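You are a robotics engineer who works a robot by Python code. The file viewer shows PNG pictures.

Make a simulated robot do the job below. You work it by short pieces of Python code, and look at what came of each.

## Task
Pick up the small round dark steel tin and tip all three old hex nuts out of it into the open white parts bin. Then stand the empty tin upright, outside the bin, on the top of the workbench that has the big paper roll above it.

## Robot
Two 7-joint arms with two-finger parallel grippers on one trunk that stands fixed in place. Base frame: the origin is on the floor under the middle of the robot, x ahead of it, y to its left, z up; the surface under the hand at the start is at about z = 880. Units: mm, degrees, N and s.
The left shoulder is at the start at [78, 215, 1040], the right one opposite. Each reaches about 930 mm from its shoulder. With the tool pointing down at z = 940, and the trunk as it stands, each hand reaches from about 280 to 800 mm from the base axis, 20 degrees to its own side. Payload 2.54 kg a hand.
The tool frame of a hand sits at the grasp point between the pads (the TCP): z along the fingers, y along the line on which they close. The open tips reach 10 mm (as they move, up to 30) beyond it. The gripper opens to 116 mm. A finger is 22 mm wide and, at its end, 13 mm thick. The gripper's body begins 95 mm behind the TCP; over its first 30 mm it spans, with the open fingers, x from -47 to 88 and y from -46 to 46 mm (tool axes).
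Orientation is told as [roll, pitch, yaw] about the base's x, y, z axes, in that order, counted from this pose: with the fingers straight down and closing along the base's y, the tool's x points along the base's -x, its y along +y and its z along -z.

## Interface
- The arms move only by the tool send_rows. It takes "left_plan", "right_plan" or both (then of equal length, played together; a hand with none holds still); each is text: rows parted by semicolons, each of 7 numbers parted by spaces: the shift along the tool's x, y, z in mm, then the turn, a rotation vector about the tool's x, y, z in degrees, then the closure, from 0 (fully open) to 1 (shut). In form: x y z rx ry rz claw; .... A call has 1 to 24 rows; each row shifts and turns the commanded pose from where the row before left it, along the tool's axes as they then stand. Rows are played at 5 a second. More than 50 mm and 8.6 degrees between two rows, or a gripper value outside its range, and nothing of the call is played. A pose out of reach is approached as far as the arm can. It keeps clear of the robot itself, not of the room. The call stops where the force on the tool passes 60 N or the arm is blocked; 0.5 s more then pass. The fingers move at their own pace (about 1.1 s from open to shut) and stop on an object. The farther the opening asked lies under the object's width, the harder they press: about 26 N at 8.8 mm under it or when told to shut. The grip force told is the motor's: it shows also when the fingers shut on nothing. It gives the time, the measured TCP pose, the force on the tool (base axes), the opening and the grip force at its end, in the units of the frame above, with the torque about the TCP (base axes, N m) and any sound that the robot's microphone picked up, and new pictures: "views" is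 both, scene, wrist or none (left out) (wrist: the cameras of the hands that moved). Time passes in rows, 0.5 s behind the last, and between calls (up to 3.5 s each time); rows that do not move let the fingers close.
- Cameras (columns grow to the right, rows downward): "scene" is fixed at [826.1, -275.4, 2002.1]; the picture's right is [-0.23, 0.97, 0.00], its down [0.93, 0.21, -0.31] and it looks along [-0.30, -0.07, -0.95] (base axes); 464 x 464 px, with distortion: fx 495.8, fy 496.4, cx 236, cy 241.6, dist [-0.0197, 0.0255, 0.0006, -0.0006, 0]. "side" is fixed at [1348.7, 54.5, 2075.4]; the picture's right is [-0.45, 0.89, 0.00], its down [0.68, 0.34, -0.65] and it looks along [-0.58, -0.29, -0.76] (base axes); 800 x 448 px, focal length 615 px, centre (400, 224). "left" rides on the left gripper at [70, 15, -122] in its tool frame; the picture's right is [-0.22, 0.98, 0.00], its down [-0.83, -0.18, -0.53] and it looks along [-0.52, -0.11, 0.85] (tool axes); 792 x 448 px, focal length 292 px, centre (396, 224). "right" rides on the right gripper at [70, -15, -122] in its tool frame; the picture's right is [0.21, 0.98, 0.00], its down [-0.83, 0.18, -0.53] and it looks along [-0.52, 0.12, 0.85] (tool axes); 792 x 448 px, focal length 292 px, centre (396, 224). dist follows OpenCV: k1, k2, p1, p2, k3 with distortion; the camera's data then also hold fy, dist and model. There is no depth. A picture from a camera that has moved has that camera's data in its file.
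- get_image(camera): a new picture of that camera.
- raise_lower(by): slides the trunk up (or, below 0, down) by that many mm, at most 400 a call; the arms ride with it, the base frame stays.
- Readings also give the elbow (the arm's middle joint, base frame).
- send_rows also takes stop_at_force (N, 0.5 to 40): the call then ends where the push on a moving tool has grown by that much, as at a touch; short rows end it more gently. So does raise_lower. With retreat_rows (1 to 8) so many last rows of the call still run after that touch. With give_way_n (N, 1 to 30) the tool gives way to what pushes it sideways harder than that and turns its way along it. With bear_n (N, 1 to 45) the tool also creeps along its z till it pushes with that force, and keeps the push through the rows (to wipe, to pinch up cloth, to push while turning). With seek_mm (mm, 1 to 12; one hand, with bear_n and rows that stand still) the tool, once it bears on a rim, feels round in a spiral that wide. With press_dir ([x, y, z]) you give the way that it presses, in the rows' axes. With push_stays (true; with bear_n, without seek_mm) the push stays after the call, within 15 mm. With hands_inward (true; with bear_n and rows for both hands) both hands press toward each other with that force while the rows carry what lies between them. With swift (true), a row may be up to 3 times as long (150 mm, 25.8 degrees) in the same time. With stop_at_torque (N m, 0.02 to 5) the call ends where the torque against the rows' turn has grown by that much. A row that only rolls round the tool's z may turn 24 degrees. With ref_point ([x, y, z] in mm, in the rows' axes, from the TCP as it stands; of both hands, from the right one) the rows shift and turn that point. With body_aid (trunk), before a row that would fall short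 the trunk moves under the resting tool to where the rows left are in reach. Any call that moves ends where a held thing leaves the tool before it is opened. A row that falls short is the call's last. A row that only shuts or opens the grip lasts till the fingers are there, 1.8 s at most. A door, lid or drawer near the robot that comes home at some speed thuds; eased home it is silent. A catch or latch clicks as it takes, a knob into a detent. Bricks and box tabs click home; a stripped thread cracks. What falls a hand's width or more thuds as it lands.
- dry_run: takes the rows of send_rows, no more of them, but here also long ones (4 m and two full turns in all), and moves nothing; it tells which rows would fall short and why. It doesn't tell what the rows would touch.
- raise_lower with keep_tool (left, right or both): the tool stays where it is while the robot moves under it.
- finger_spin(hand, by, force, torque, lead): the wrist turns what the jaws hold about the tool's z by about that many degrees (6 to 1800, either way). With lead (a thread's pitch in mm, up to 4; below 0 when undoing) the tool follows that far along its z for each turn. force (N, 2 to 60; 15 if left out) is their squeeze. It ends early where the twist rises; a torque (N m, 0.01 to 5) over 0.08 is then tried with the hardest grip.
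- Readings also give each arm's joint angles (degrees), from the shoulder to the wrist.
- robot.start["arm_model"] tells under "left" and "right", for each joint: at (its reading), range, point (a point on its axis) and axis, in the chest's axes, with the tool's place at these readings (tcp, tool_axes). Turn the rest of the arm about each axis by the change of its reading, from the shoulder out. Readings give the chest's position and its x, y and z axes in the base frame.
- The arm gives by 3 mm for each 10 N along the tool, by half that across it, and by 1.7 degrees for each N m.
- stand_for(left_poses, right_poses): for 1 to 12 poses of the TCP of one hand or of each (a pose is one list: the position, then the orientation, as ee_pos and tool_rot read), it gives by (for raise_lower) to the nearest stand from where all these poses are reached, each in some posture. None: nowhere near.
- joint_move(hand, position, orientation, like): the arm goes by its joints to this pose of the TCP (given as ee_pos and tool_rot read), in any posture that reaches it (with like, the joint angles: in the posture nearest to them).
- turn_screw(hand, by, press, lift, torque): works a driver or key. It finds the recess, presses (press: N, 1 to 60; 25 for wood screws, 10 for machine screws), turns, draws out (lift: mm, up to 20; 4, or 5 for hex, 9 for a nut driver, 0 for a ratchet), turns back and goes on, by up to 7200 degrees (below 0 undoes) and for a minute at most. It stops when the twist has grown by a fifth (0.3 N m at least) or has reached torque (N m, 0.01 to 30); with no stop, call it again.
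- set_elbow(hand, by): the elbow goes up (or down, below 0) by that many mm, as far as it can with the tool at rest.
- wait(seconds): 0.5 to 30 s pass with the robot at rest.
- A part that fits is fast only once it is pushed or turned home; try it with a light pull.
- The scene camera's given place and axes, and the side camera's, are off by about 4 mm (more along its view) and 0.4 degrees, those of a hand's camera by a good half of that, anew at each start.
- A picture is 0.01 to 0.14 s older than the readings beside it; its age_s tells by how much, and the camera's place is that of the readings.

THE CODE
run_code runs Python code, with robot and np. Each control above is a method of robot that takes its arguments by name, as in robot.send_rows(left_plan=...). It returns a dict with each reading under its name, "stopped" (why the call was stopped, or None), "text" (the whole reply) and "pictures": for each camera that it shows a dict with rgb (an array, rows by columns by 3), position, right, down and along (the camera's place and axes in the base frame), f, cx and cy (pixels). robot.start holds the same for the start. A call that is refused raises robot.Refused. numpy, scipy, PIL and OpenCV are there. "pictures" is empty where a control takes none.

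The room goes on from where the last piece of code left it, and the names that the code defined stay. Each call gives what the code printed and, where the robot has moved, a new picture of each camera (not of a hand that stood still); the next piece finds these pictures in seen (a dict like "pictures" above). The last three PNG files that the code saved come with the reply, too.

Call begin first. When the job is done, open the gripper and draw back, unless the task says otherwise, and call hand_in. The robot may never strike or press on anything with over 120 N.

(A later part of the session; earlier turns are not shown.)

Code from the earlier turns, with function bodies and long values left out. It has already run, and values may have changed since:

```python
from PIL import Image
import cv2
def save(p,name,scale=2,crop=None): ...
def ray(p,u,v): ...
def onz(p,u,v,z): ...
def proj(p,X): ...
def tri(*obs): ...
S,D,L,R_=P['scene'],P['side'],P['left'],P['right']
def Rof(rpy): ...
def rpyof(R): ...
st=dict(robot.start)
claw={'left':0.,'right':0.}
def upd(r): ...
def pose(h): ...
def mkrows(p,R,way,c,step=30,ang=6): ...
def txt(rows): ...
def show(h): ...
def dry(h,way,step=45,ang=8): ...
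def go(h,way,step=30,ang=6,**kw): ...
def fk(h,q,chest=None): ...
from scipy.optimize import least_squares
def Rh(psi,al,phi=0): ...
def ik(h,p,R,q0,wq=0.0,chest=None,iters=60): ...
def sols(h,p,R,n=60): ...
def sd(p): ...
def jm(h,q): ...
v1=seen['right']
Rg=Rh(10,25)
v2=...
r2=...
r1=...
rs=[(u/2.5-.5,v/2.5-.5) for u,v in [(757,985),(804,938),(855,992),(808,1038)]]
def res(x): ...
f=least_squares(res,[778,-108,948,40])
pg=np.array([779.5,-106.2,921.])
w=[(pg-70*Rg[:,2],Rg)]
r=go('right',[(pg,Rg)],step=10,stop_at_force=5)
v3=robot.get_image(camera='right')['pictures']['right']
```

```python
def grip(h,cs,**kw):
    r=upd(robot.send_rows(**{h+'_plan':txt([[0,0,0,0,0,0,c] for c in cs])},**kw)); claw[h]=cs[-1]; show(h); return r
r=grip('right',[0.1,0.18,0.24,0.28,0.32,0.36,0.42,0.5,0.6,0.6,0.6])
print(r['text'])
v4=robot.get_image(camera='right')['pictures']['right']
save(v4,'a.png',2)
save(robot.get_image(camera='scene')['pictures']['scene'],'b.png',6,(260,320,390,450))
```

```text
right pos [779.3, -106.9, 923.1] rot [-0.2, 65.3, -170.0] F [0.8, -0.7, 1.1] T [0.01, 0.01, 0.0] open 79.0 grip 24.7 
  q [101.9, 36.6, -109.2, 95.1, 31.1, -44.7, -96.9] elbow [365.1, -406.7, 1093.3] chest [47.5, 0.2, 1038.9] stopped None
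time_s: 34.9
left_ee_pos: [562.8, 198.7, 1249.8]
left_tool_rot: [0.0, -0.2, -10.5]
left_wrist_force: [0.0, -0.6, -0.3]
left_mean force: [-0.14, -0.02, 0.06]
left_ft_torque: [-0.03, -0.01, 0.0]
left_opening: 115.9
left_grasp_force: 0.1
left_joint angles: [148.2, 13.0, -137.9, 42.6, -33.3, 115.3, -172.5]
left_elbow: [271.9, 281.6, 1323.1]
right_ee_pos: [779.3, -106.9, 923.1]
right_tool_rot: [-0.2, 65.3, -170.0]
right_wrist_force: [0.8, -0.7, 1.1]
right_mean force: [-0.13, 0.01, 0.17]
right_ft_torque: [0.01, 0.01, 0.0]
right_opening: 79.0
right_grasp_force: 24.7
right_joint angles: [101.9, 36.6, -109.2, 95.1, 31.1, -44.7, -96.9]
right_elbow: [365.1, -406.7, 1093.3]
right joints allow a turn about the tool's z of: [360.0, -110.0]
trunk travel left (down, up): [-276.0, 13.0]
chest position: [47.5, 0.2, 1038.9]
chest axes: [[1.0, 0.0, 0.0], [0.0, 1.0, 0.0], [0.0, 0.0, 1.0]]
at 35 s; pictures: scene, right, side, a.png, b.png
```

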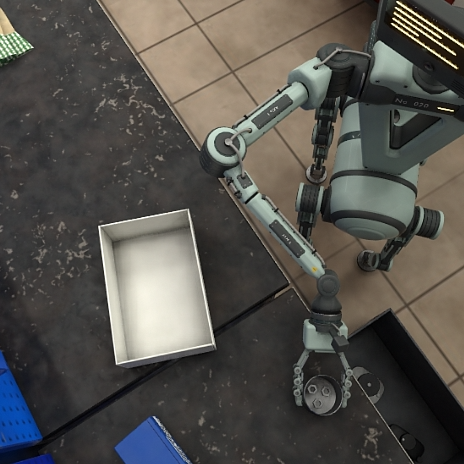

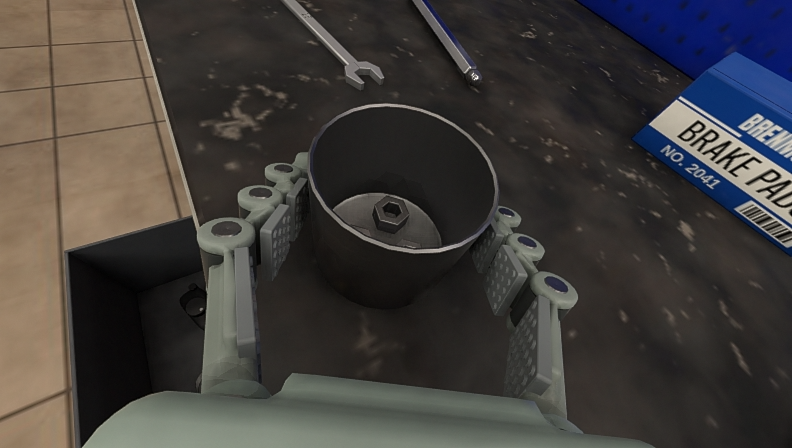

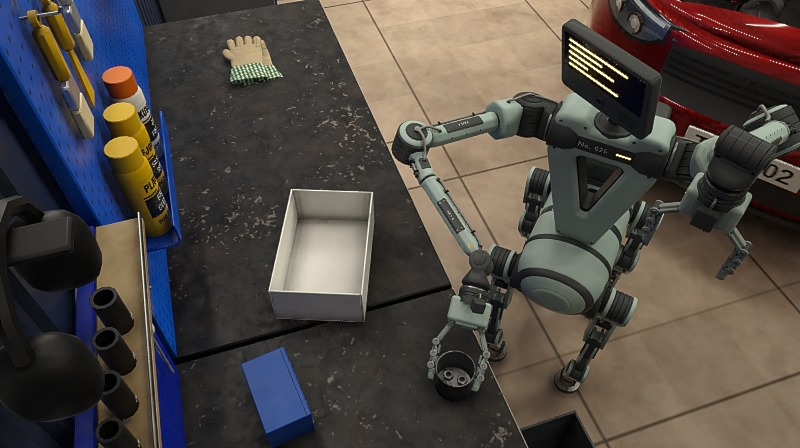

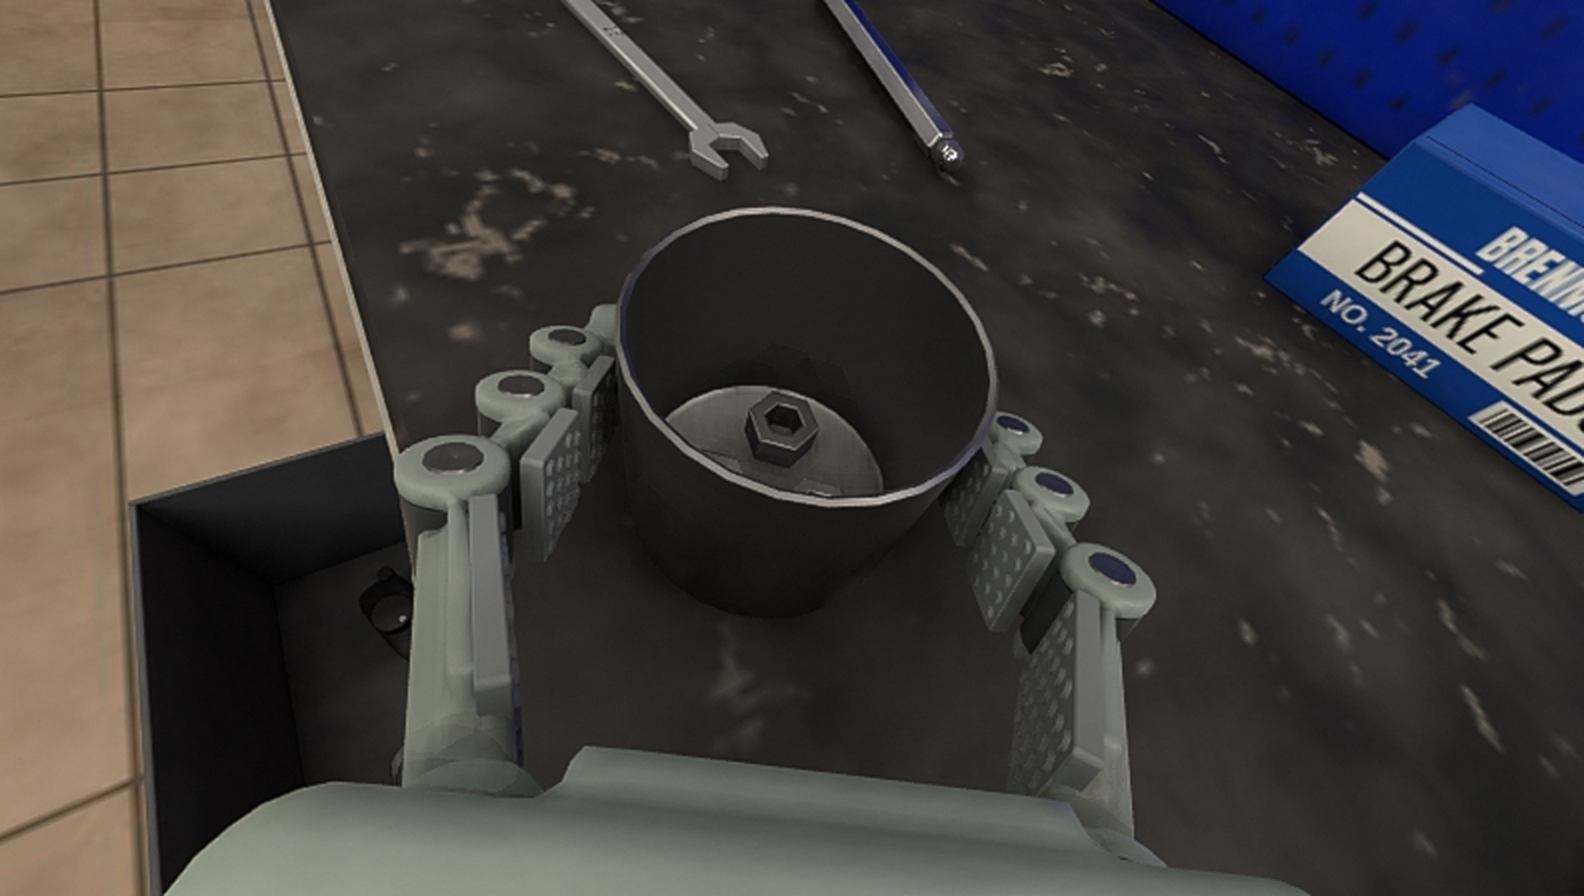

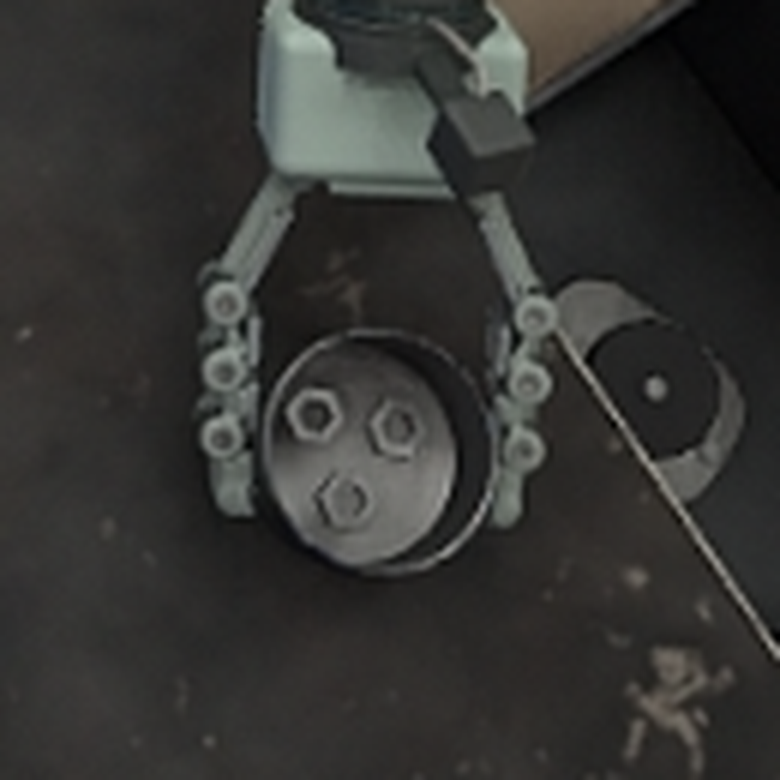

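```python
p_grasp,R_grasp=pose('right')
u_tool=R_grasp.T@np.array([0,0,1.])   # tin axis in tool frame
print(u_tool.round(3))
r=go('right',[(p_grasp+[0,0,30],R_grasp)],step=8)
r=go('right',[(p_grasp+[0,0,170],R_grasp)],step=15)
r=upd(robot.wait(seconds=1)); print(r.get('right_mean force'))
v5=robot.get_image(camera='right')['pictures']['right']
Image.fromarray(np.hstack([v4['rgb'][80:330,280:530],v5['rgb'][80:330,280:530]])).resize((1500,750),Image.LANCZOS).save('a.png')
```

```text
[ 0.9 -0.  -0.4]
right pos [779.6, -104.2, 952.4] rot [-0.3, 65.3, -170.0] F [-0.4, 0.6, 0.0] T [0.07, 0.02, 0.01] open 78.3 grip 8.6 
  q [105.1, 36.5, -108.7, 94.8, 36.0, -45.0, -100.2] elbow [360.6, -403.9, 1109.0] chest [47.5, 0.2, 1038.9] stopped None
right pos [777.8, -109.1, 1093.1] rot [-0.3, 65.2, -170.0] F [0.1, -0.7, -1.8] T [0.02, -0.02, -0.02] open 78.3 grip 25.7 
  q [118.4, 35.1, -106.1, 89.6, 58.9, -47.6, -116.9] elbow [343.0, -397.7, 1175.7] chest [48.0, -0.5, 1040.5] stopped None
[-0.21, 0.13, -1.07]
at 40 s; pictures: scene, right, side, a.png
```

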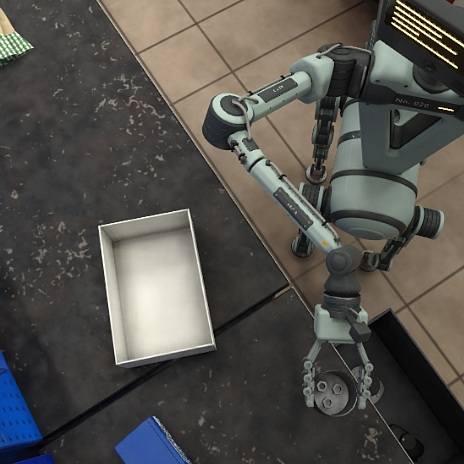

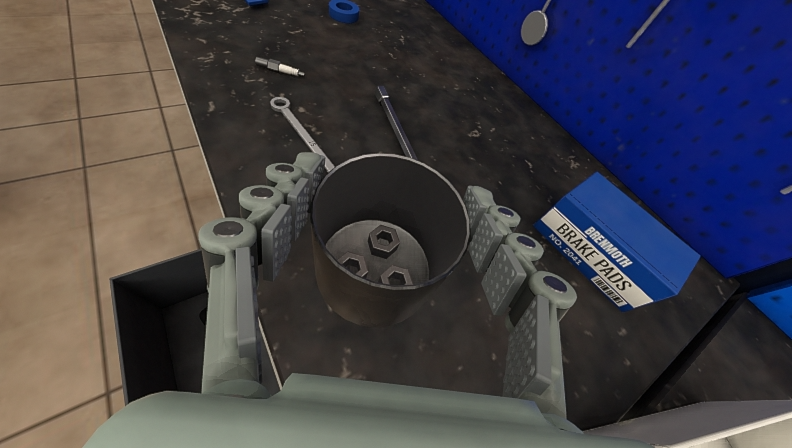

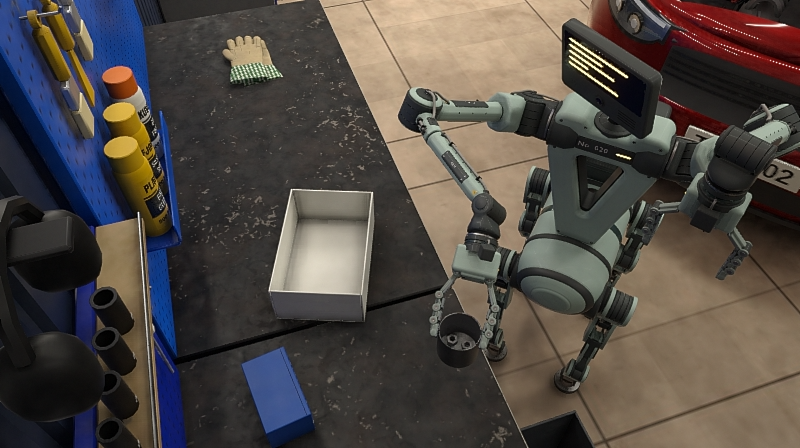

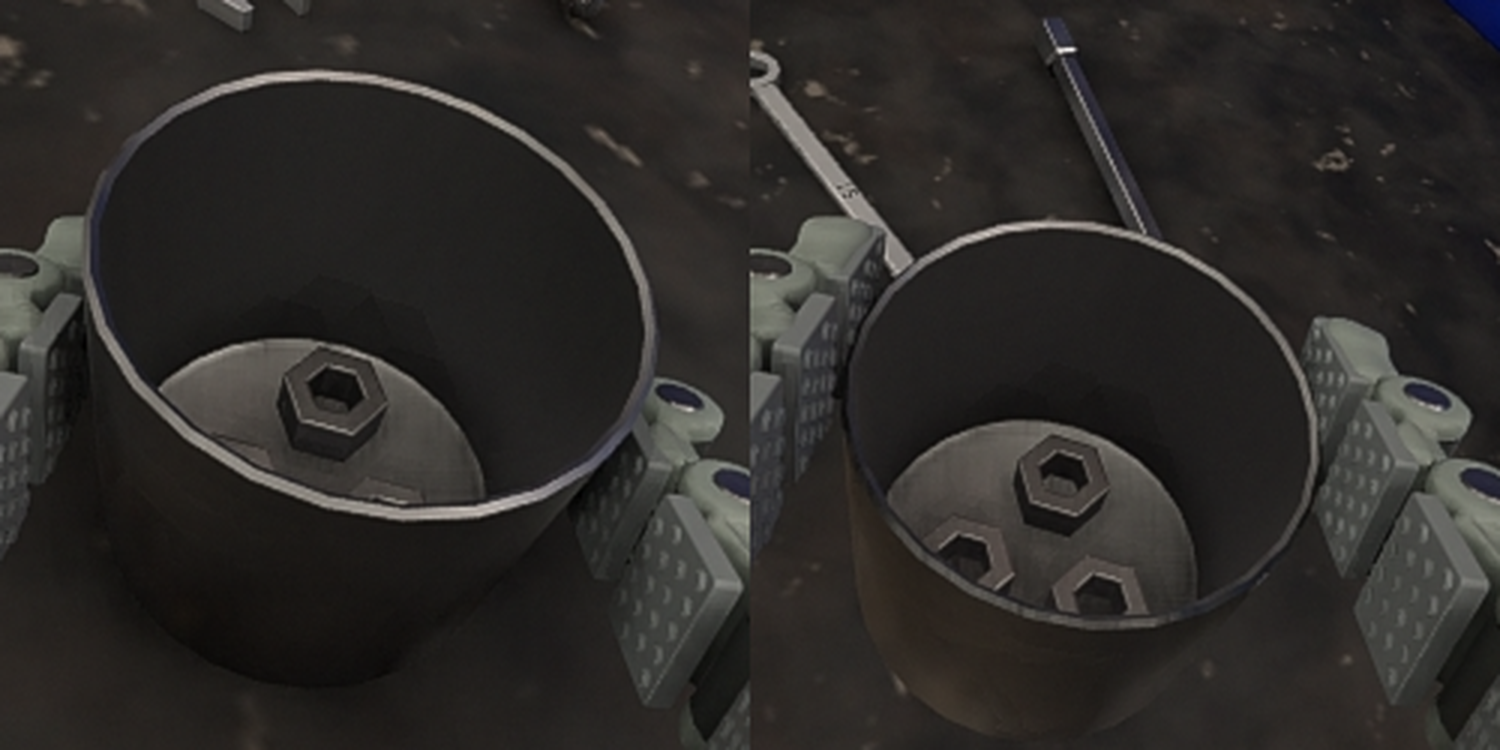

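```python
def fitrim(v,pts,c0,n0,rad=None):
    n0=np.array(n0,float)
    a=np.cross(n0,[0.3,0.9,0.1]);a/=np.linalg.norm(a);b=np.cross(n0,a)
    def res(x):
        n=n0+x[3]*a+x[4]*b;n/=np.linalg.norm(n);out=[]
        for u,w_ in pts:
            o,d=ray(v,u,w_);X=o+d*((x[:3]-o)@n)/(d@n);out.append(np.linalg.norm(X-x[:3])-rad)
        return out
    f=least_squares(res,list(c0)+[0,0]);n=n0+f.x[3]*a+f.x[4]*b;n/=np.linalg.norm(n)
    return f.x[:3],n,np.abs(f.fun).max()
q4=[(280+u/3-.5,80+v/3-.5) for u,v in [(320,75),(200,96),(105,180),(90,250),(125,365),(210,450),(320,503),(420,514),(540,492),(620,435),(652,340),(620,230),(520,135),(420,90)]]
q5=[(280+(u-750)/3-.5,80+v/3-.5) for u,v in [(1055,226),(950,247),(880,302),(850,390),(880,500),(950,570),(1040,612),(1130,623),(1230,595),(1295,525),(1315,430),(1285,335),(1215,268),(1130,233)]]
c,n,e=fitrim(v4,q4,[779,-106,950],[0,0,1],38.8); print(c,n.round(3).tolist(),e,c-p_grasp)
p,R=pose('right')
c,n,e=fitrim(v5,q5,p,[0,0,1],38.8); print(c,n.round(3).tolist(),e,c-p)
save(robot.get_image(camera='side')['pictures']['side'],'a.png',7,(400,260,520,390))
save(robot.get_image(camera='left')['pictures']['left'],'b.png',2)
```

```text
[ 782.6 -103.5  952.4] [-0.003, -0.004, 1.0] 0.3105253121907836 [ 3.3  3.4 29.3]
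[ 781.2 -106.8 1090.3] [-0.009, 0.019, 1.0] 0.6595178381528015 [ 3.3  2.2 -2.3]
at 40 s; pictures: a.png, b.png
```

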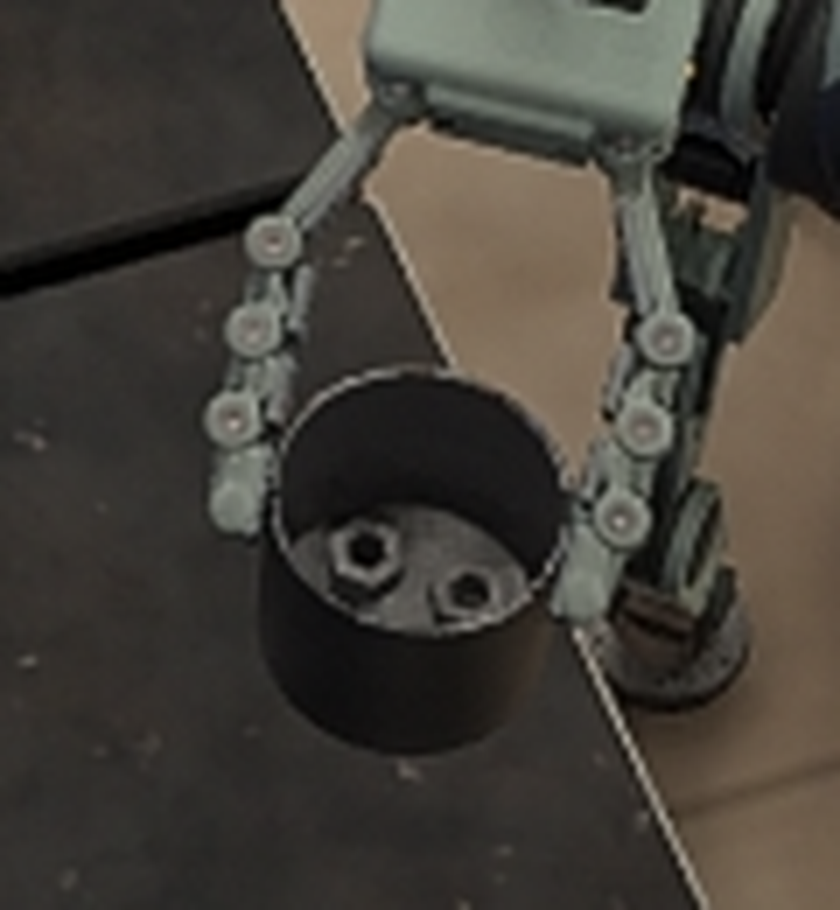

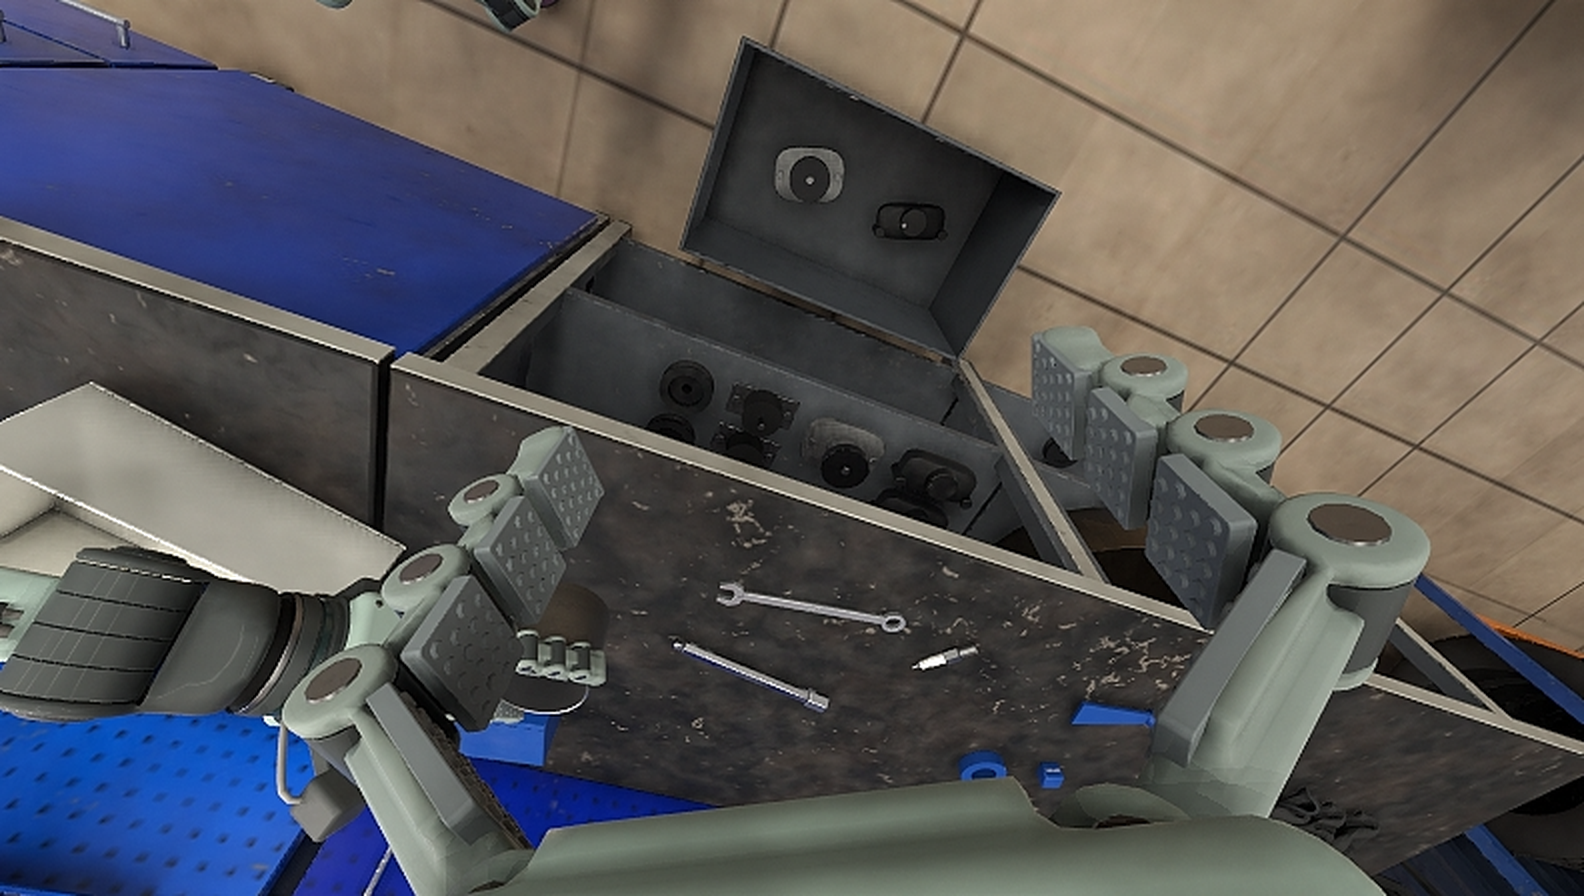

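```python
p,R=pose('right')
r=go('right',[([p[0],p[1],966],R)],step=12)
p,R=pose('right')
r=go('right',[([p[0],p[1],950],R)],step=2,stop_at_force=2.5)
v6=robot.get_image(camera='right')['pictures']['right']
Image.fromarray(np.hstack([v5['rgb'][80:330,280:530],v6['rgb'][80:330,280:530]])).resize((1500,750),Image.LANCZOS).save('a.png')
```

```text
right pos [780.3, -106.9, 965.7] rot [-0.2, 65.3, -169.9] F [0.9, -0.8, -1.4] T [-0.03, 0.01, 0.02] open 78.3 grip 25.8 
  q [106.7, 36.6, -109.0, 94.7, 38.2, -44.8, -101.5] elbow [362.2, -409.5, 1116.4] chest [48.9, -0.2, 1039.8] stopped None
right pos [778.5, -108.6, 952.0] rot [-0.3, 65.4, -170.0] F [0.6, -0.7, 0.9] T [0.05, -0.01, -0.01] open 78.3 grip 26.3 
  q [105.1, 37.0, -109.0, 95.1, 35.8, -44.7, -100.1] elbow [360.6, -408.6, 1108.9] chest [48.5, -0.2, 1039.9] stopped None
at 44 s; pictures: scene, right, side, a.png
```

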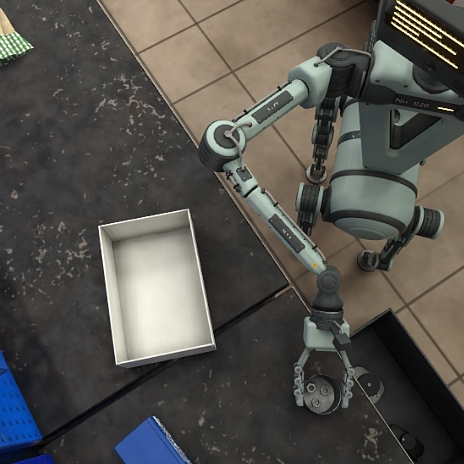

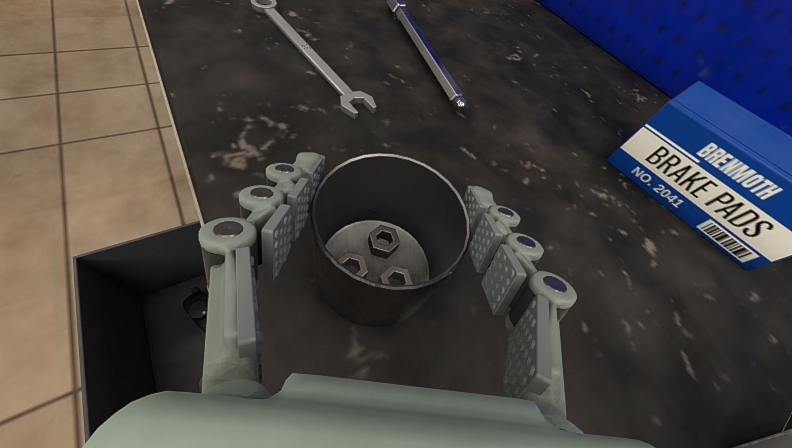

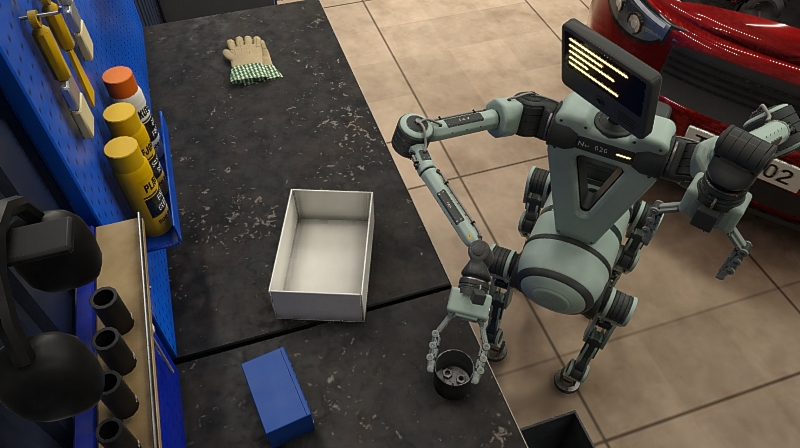

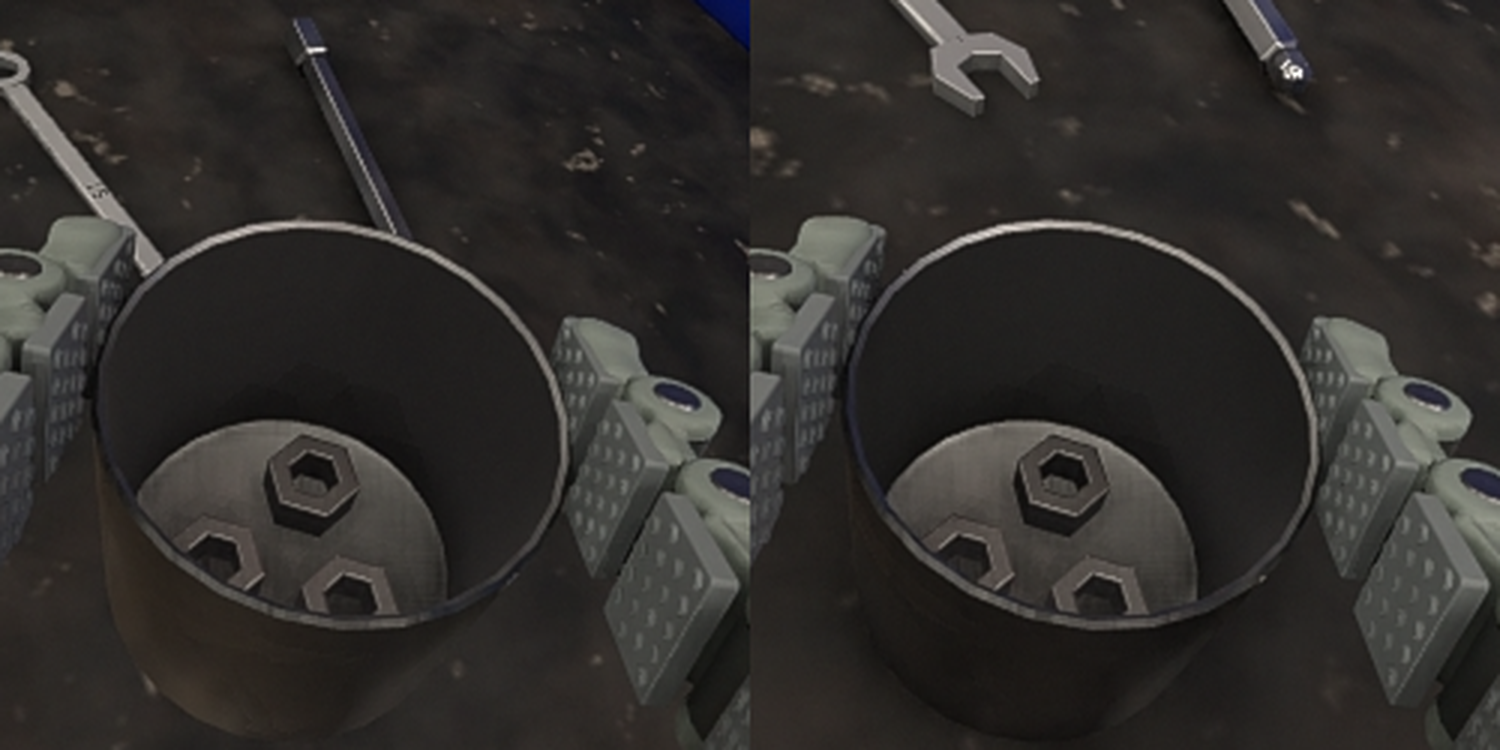

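```python
r=upd(robot.wait(seconds=1)); print(r.get('right_mean force')); show('right')
if r['right_mean force'][2]>-0.4:
    r=grip('right',[0.3,0.2,0.05,0.05,0.05])
    r=go('right',[([780,-106.8,920],Rg)],step=6,stop_at_force=4)
    v7=robot.get_image(camera='right')['pictures']['right']
    save(v7,'a.png',2)
    save(robot.get_image(camera='scene')['pictures']['scene'],'b.png',6,(260,320,390,450))
```

```text
[0.89, -0.13, 2.08]
right pos [778.5, -108.6, 952.0] rot [-0.3, 65.4, -170.0] F [0.8, 0.3, 2.5] T [0.04, -0.03, 0.01] open 78.3 grip 25.7 
  q [105.1, 37.0, -109.0, 95.1, 35.8, -44.7, -100.0] elbow [360.6, -408.6, 1108.9] chest [48.4, -0.2, 1039.9] stopped None
right pos [778.4, -108.6, 951.9] rot [-0.3, 65.4, -169.9] F [0.1, -0.4, 0.7] T [0.04, -0.03, -0.01] open 109.5 grip 0.0 
  q [105.1, 37.0, -109.0, 95.1, 35.8, -44.7, -100.1] elbow [360.6, -408.6, 1108.9] chest [48.6, -0.2, 1039.9] stopped None
right pos [781.2, -105.3, 919.0] rot [0.3, 64.9, -169.8] F [0.3, 0.0, 0.8] T [-0.01, -0.04, 0.0] open 109.5 grip 0.1 
  q [101.5, 36.1, -109.0, 94.5, 31.2, -45.1, -97.1] elbow [366.3, -405.9, 1093.7] chest [48.6, -0.2, 1039.9] stopped None
at 50 s; pictures: scene, right, side, a.png, b.png
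```

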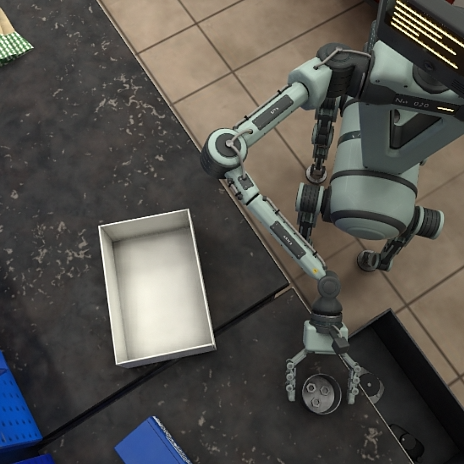

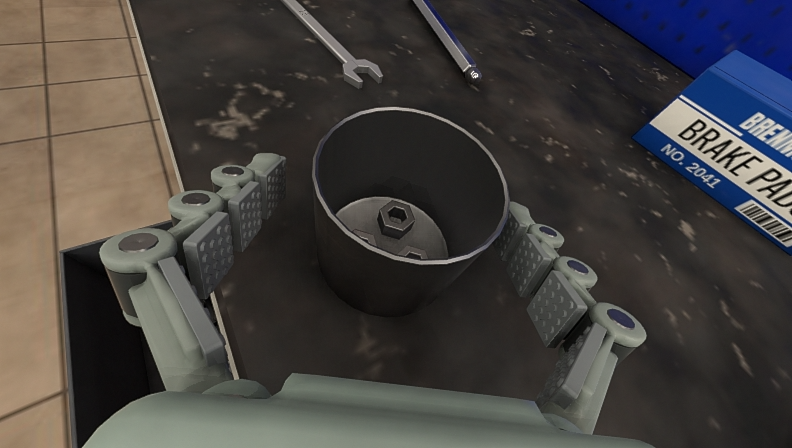

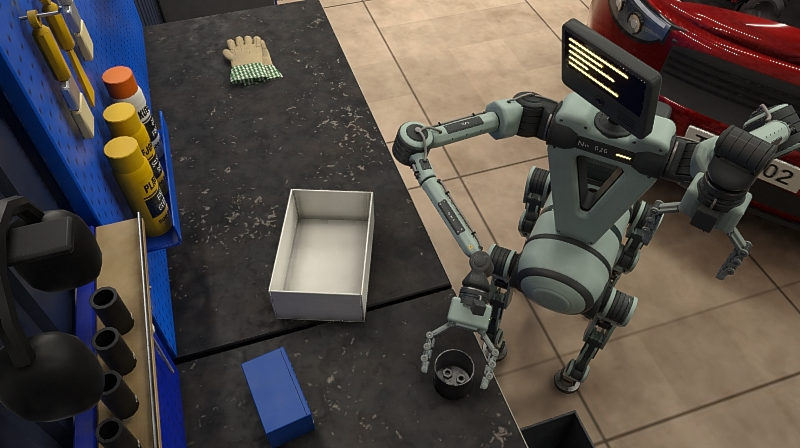

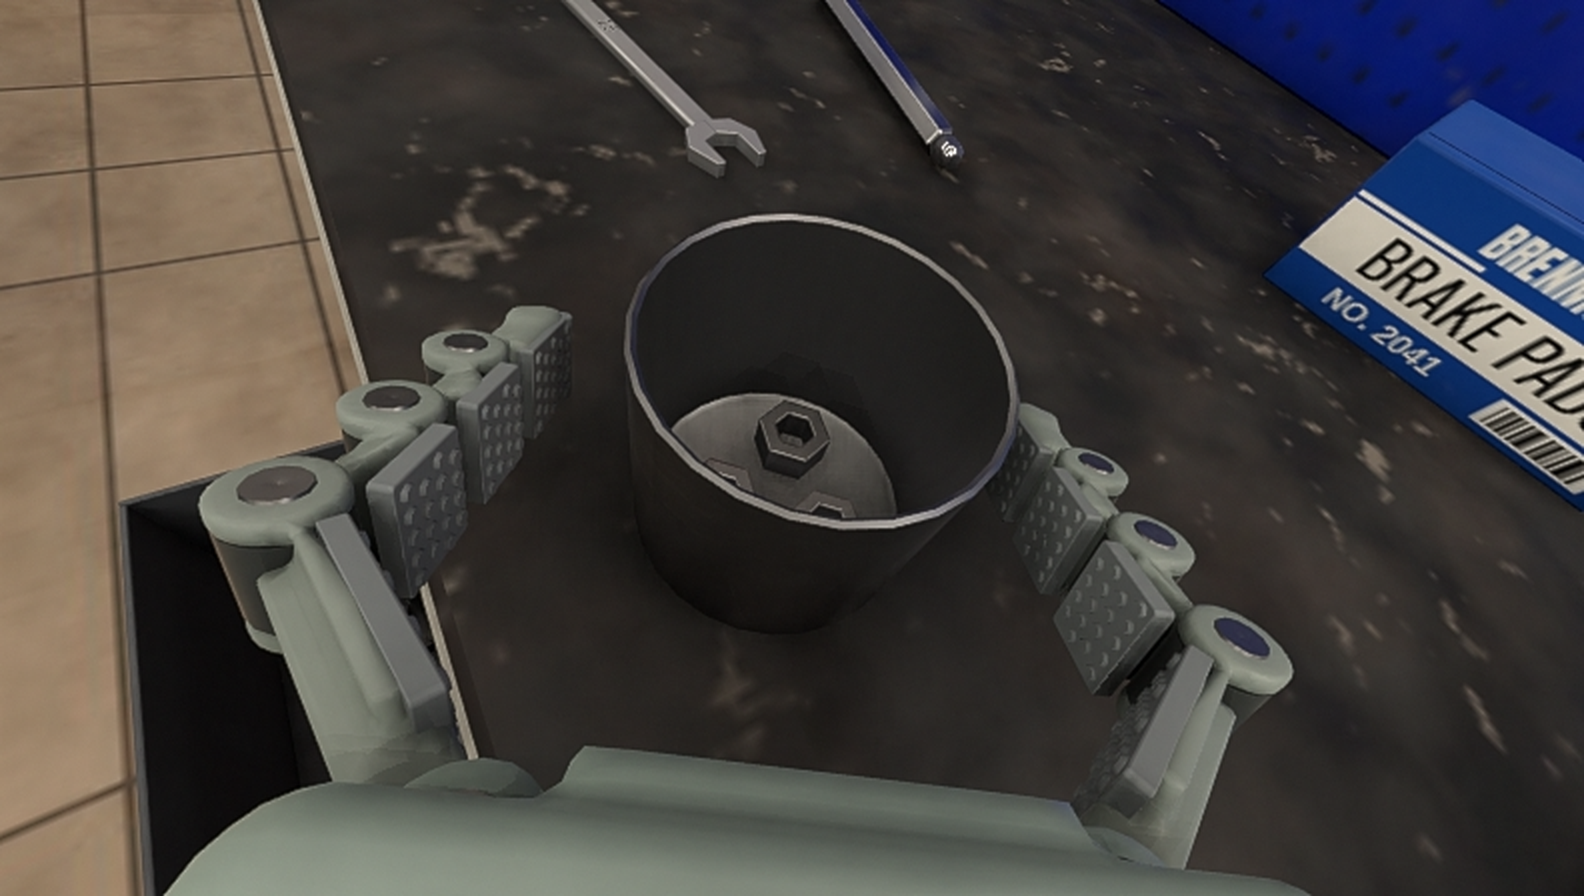

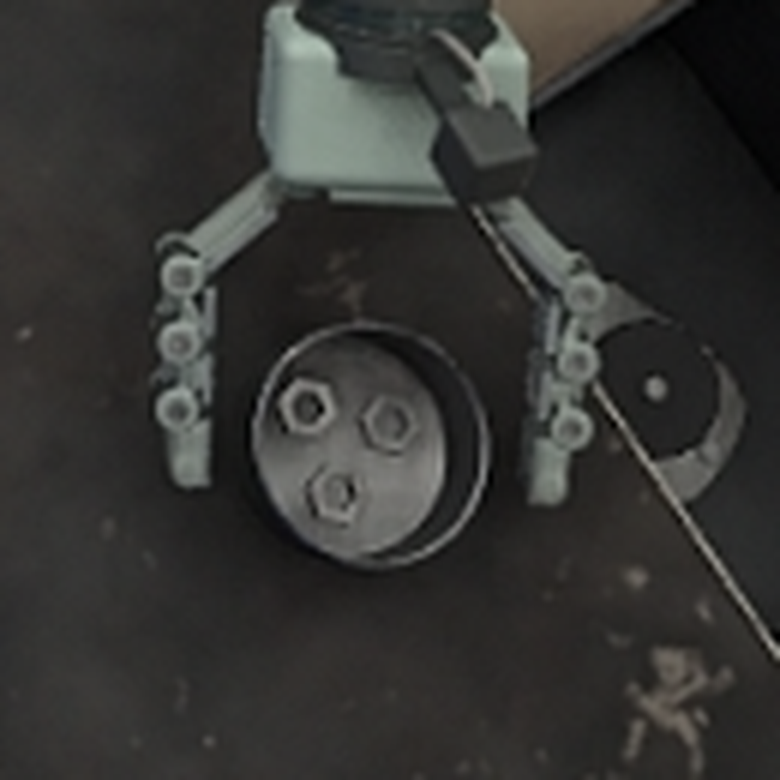

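```python
r=go('right',[([778.5,-107.8,919],Rg)],step=2)
r=grip('right',[0.15,0.22,0.28,0.32,0.36,0.45,0.7,1,1,1,1,1])
r=upd(robot.wait(seconds=1)); show('right')
p_grasp,R_grasp=pose('right')
v8=robot.get_image(camera='right')['pictures']['right']
r=go('right',[(p_grasp+[0,0,15],R_grasp)],step=3)
r=upd(robot.wait(seconds=2)); print(r.get('right_mean force')); show('right')
v9=robot.get_image(camera='right')['pictures']['right']
def cmp(a,b,name='a.png'): Image.fromarray(np.hstack([a['rgb'][80:330,280:530],b['rgb'][80:330,280:530]])).resize((1500,750),Image.LANCZOS).save(name)
cmp(v8,v9)
```

```text
right pos [777.5, -109.1, 919.7] rot [0.4, 65.0, -169.8] F [0.4, -0.1, 0.3] T [-0.04, 0.01, 0.01] open 109.5 grip 0.0 
  q [101.5, 36.8, -109.1, 95.3, 30.8, -45.2, -97.0] elbow [364.9, -406.2, 1090.9] chest [48.6, -0.2, 1039.9] stopped None
right pos [777.4, -109.3, 919.6] rot [0.4, 65.0, -169.8] F [0.1, -0.2, 0.5] T [0.0, -0.01, 0.0] open 78.4 grip 24.1 
  q [101.5, 36.8, -109.1, 95.3, 30.8, -45.2, -97.0] elbow [364.9, -406.2, 1090.9] chest [48.6, -0.2, 1039.9] stopped None
right pos [777.5, -109.3, 919.6] rot [0.4, 65.0, -169.8] F [-0.6, 0.1, 0.3] T [-0.01, 0.0, -0.02] open 78.4 grip 25.4 
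  q [101.5, 36.8, -109.1, 95.3, 30.8, -45.2, -97.0] elbow [364.9, -406.2, 1090.9] chest [48.6, -0.2, 1039.9] stopped None
right pos [775.0, -108.6, 933.4] rot [0.1, 64.9, -169.8] F [0.3, 0.0, -0.8] T [0.01, 0.01, -0.02] open 78.4 grip 24.5 
  q [103.0, 36.9, -108.9, 95.6, 33.1, -45.5, -98.4] elbow [361.1, -411.0, 1097.5] chest [48.7, -0.2, 1039.9] stopped None
[-0.02, 0.27, -1.29]
right pos [775.2, -108.5, 933.0] rot [0.4, 65.0, -169.7] F [0.2, -0.1, -0.8] T [0.03, -0.01, -0.01] open 78.4 grip 24.6 
  q [103.0, 36.9, -108.9, 95.5, 33.0, -45.5, -98.4] elbow [361.1, -411.0, 1097.5] chest [48.7, -0.2, 1039.9] stopped None
at 59 s; pictures: scene, right, side, a.png
```

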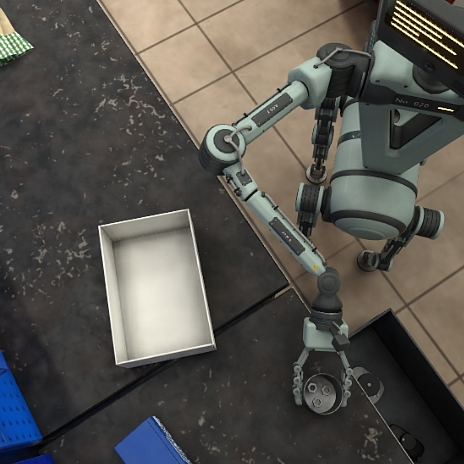

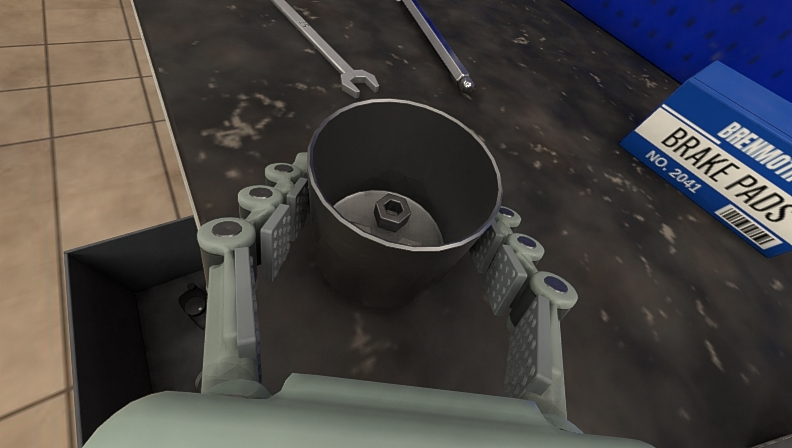

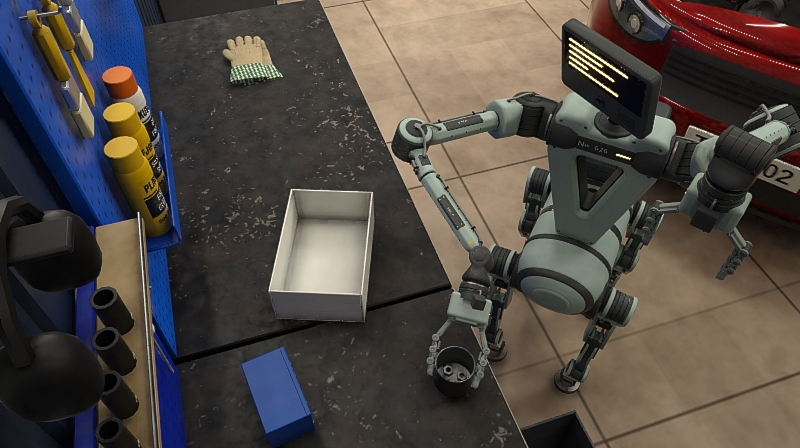

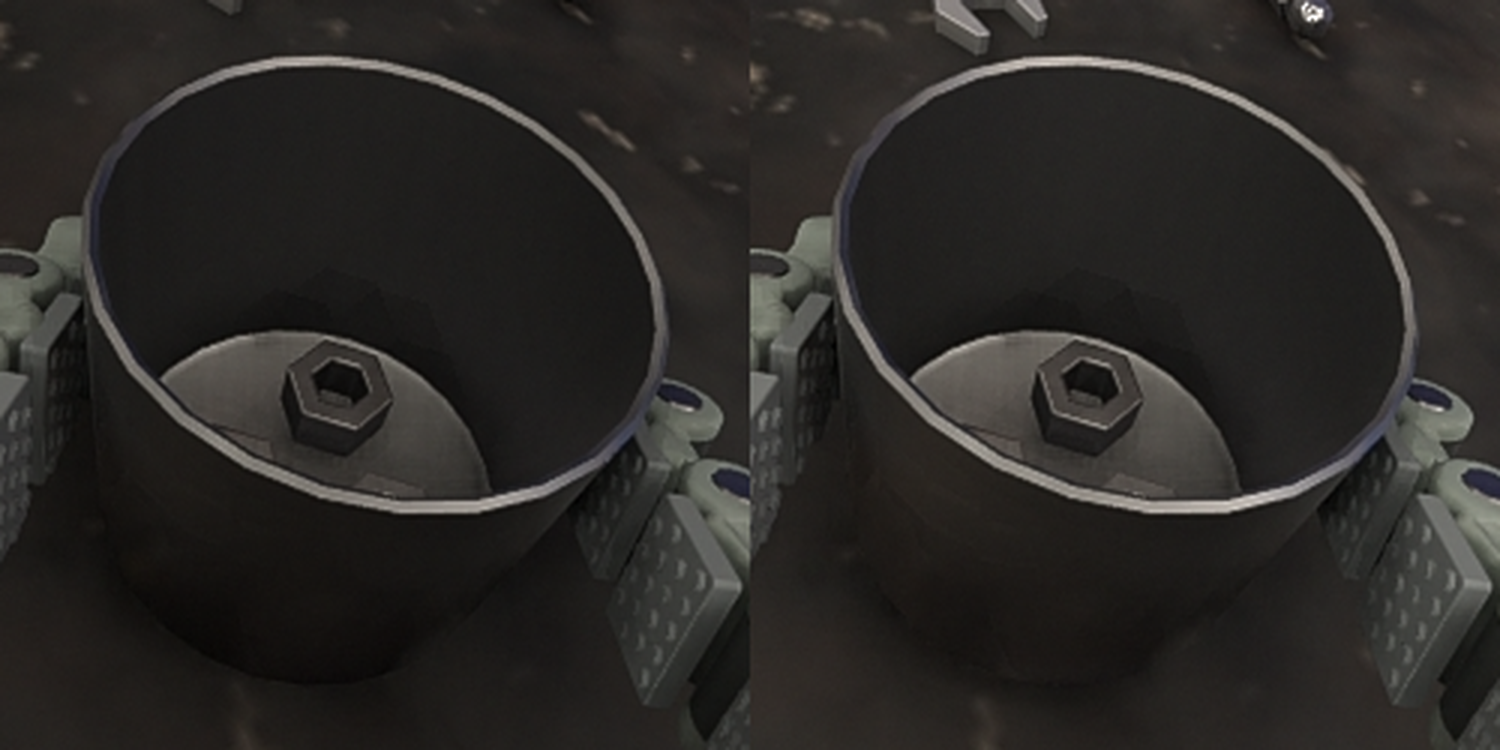

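```python
u_tool=R_grasp.T@np.array([0,0,1.])
def rimdiff(v):
    a=v8['rgb'][95:260,305:505].astype(float).mean(2); b=v['rgb'][95:260,305:505].astype(float).mean(2)
    a=a-cv2.GaussianBlur(a,(0,0),3); b=b-cv2.GaussianBlur(b,(0,0),3)
    return round(float((a*b).sum()/np.sqrt((a*a).sum()*(b*b).sum())),2)
print(rimdiff(v9))
for dz in (50,150):
    r=go('right',[(p_grasp+[0,0,dz],R_grasp)],step=8)
    v=robot.get_image(camera='right')['pictures']['right']; k=rimdiff(v); print(k)
    if k<0.5 or st['right_grasp_force']<18: break
cmp(v8,v)
```

```text
0.99
right pos [780.6, -109.5, 969.4] rot [0.5, 65.0, -169.7] F [0.2, -0.8, -1.1] T [0.0, 0.03, 0.01] open 78.4 grip 24.8 
  q [106.8, 36.8, -108.3, 94.7, 39.2, -45.6, -102.8] elbow [360.9, -409.6, 1119.8] chest [48.7, -0.2, 1039.9] stopped None
0.94
right pos [775.5, -110.5, 1071.3] rot [0.4, 65.0, -169.7] F [0.0, -0.4, -1.5] T [-0.03, -0.01, 0.03] open 78.4 grip 24.6 
  q [116.9, 35.9, -106.6, 91.6, 55.5, -47.8, -114.1] elbow [344.6, -404.6, 1168.3] chest [47.6, 0.7, 1038.3] stopped None
0.96
at 63 s; pictures: scene, right, side, a.png
```

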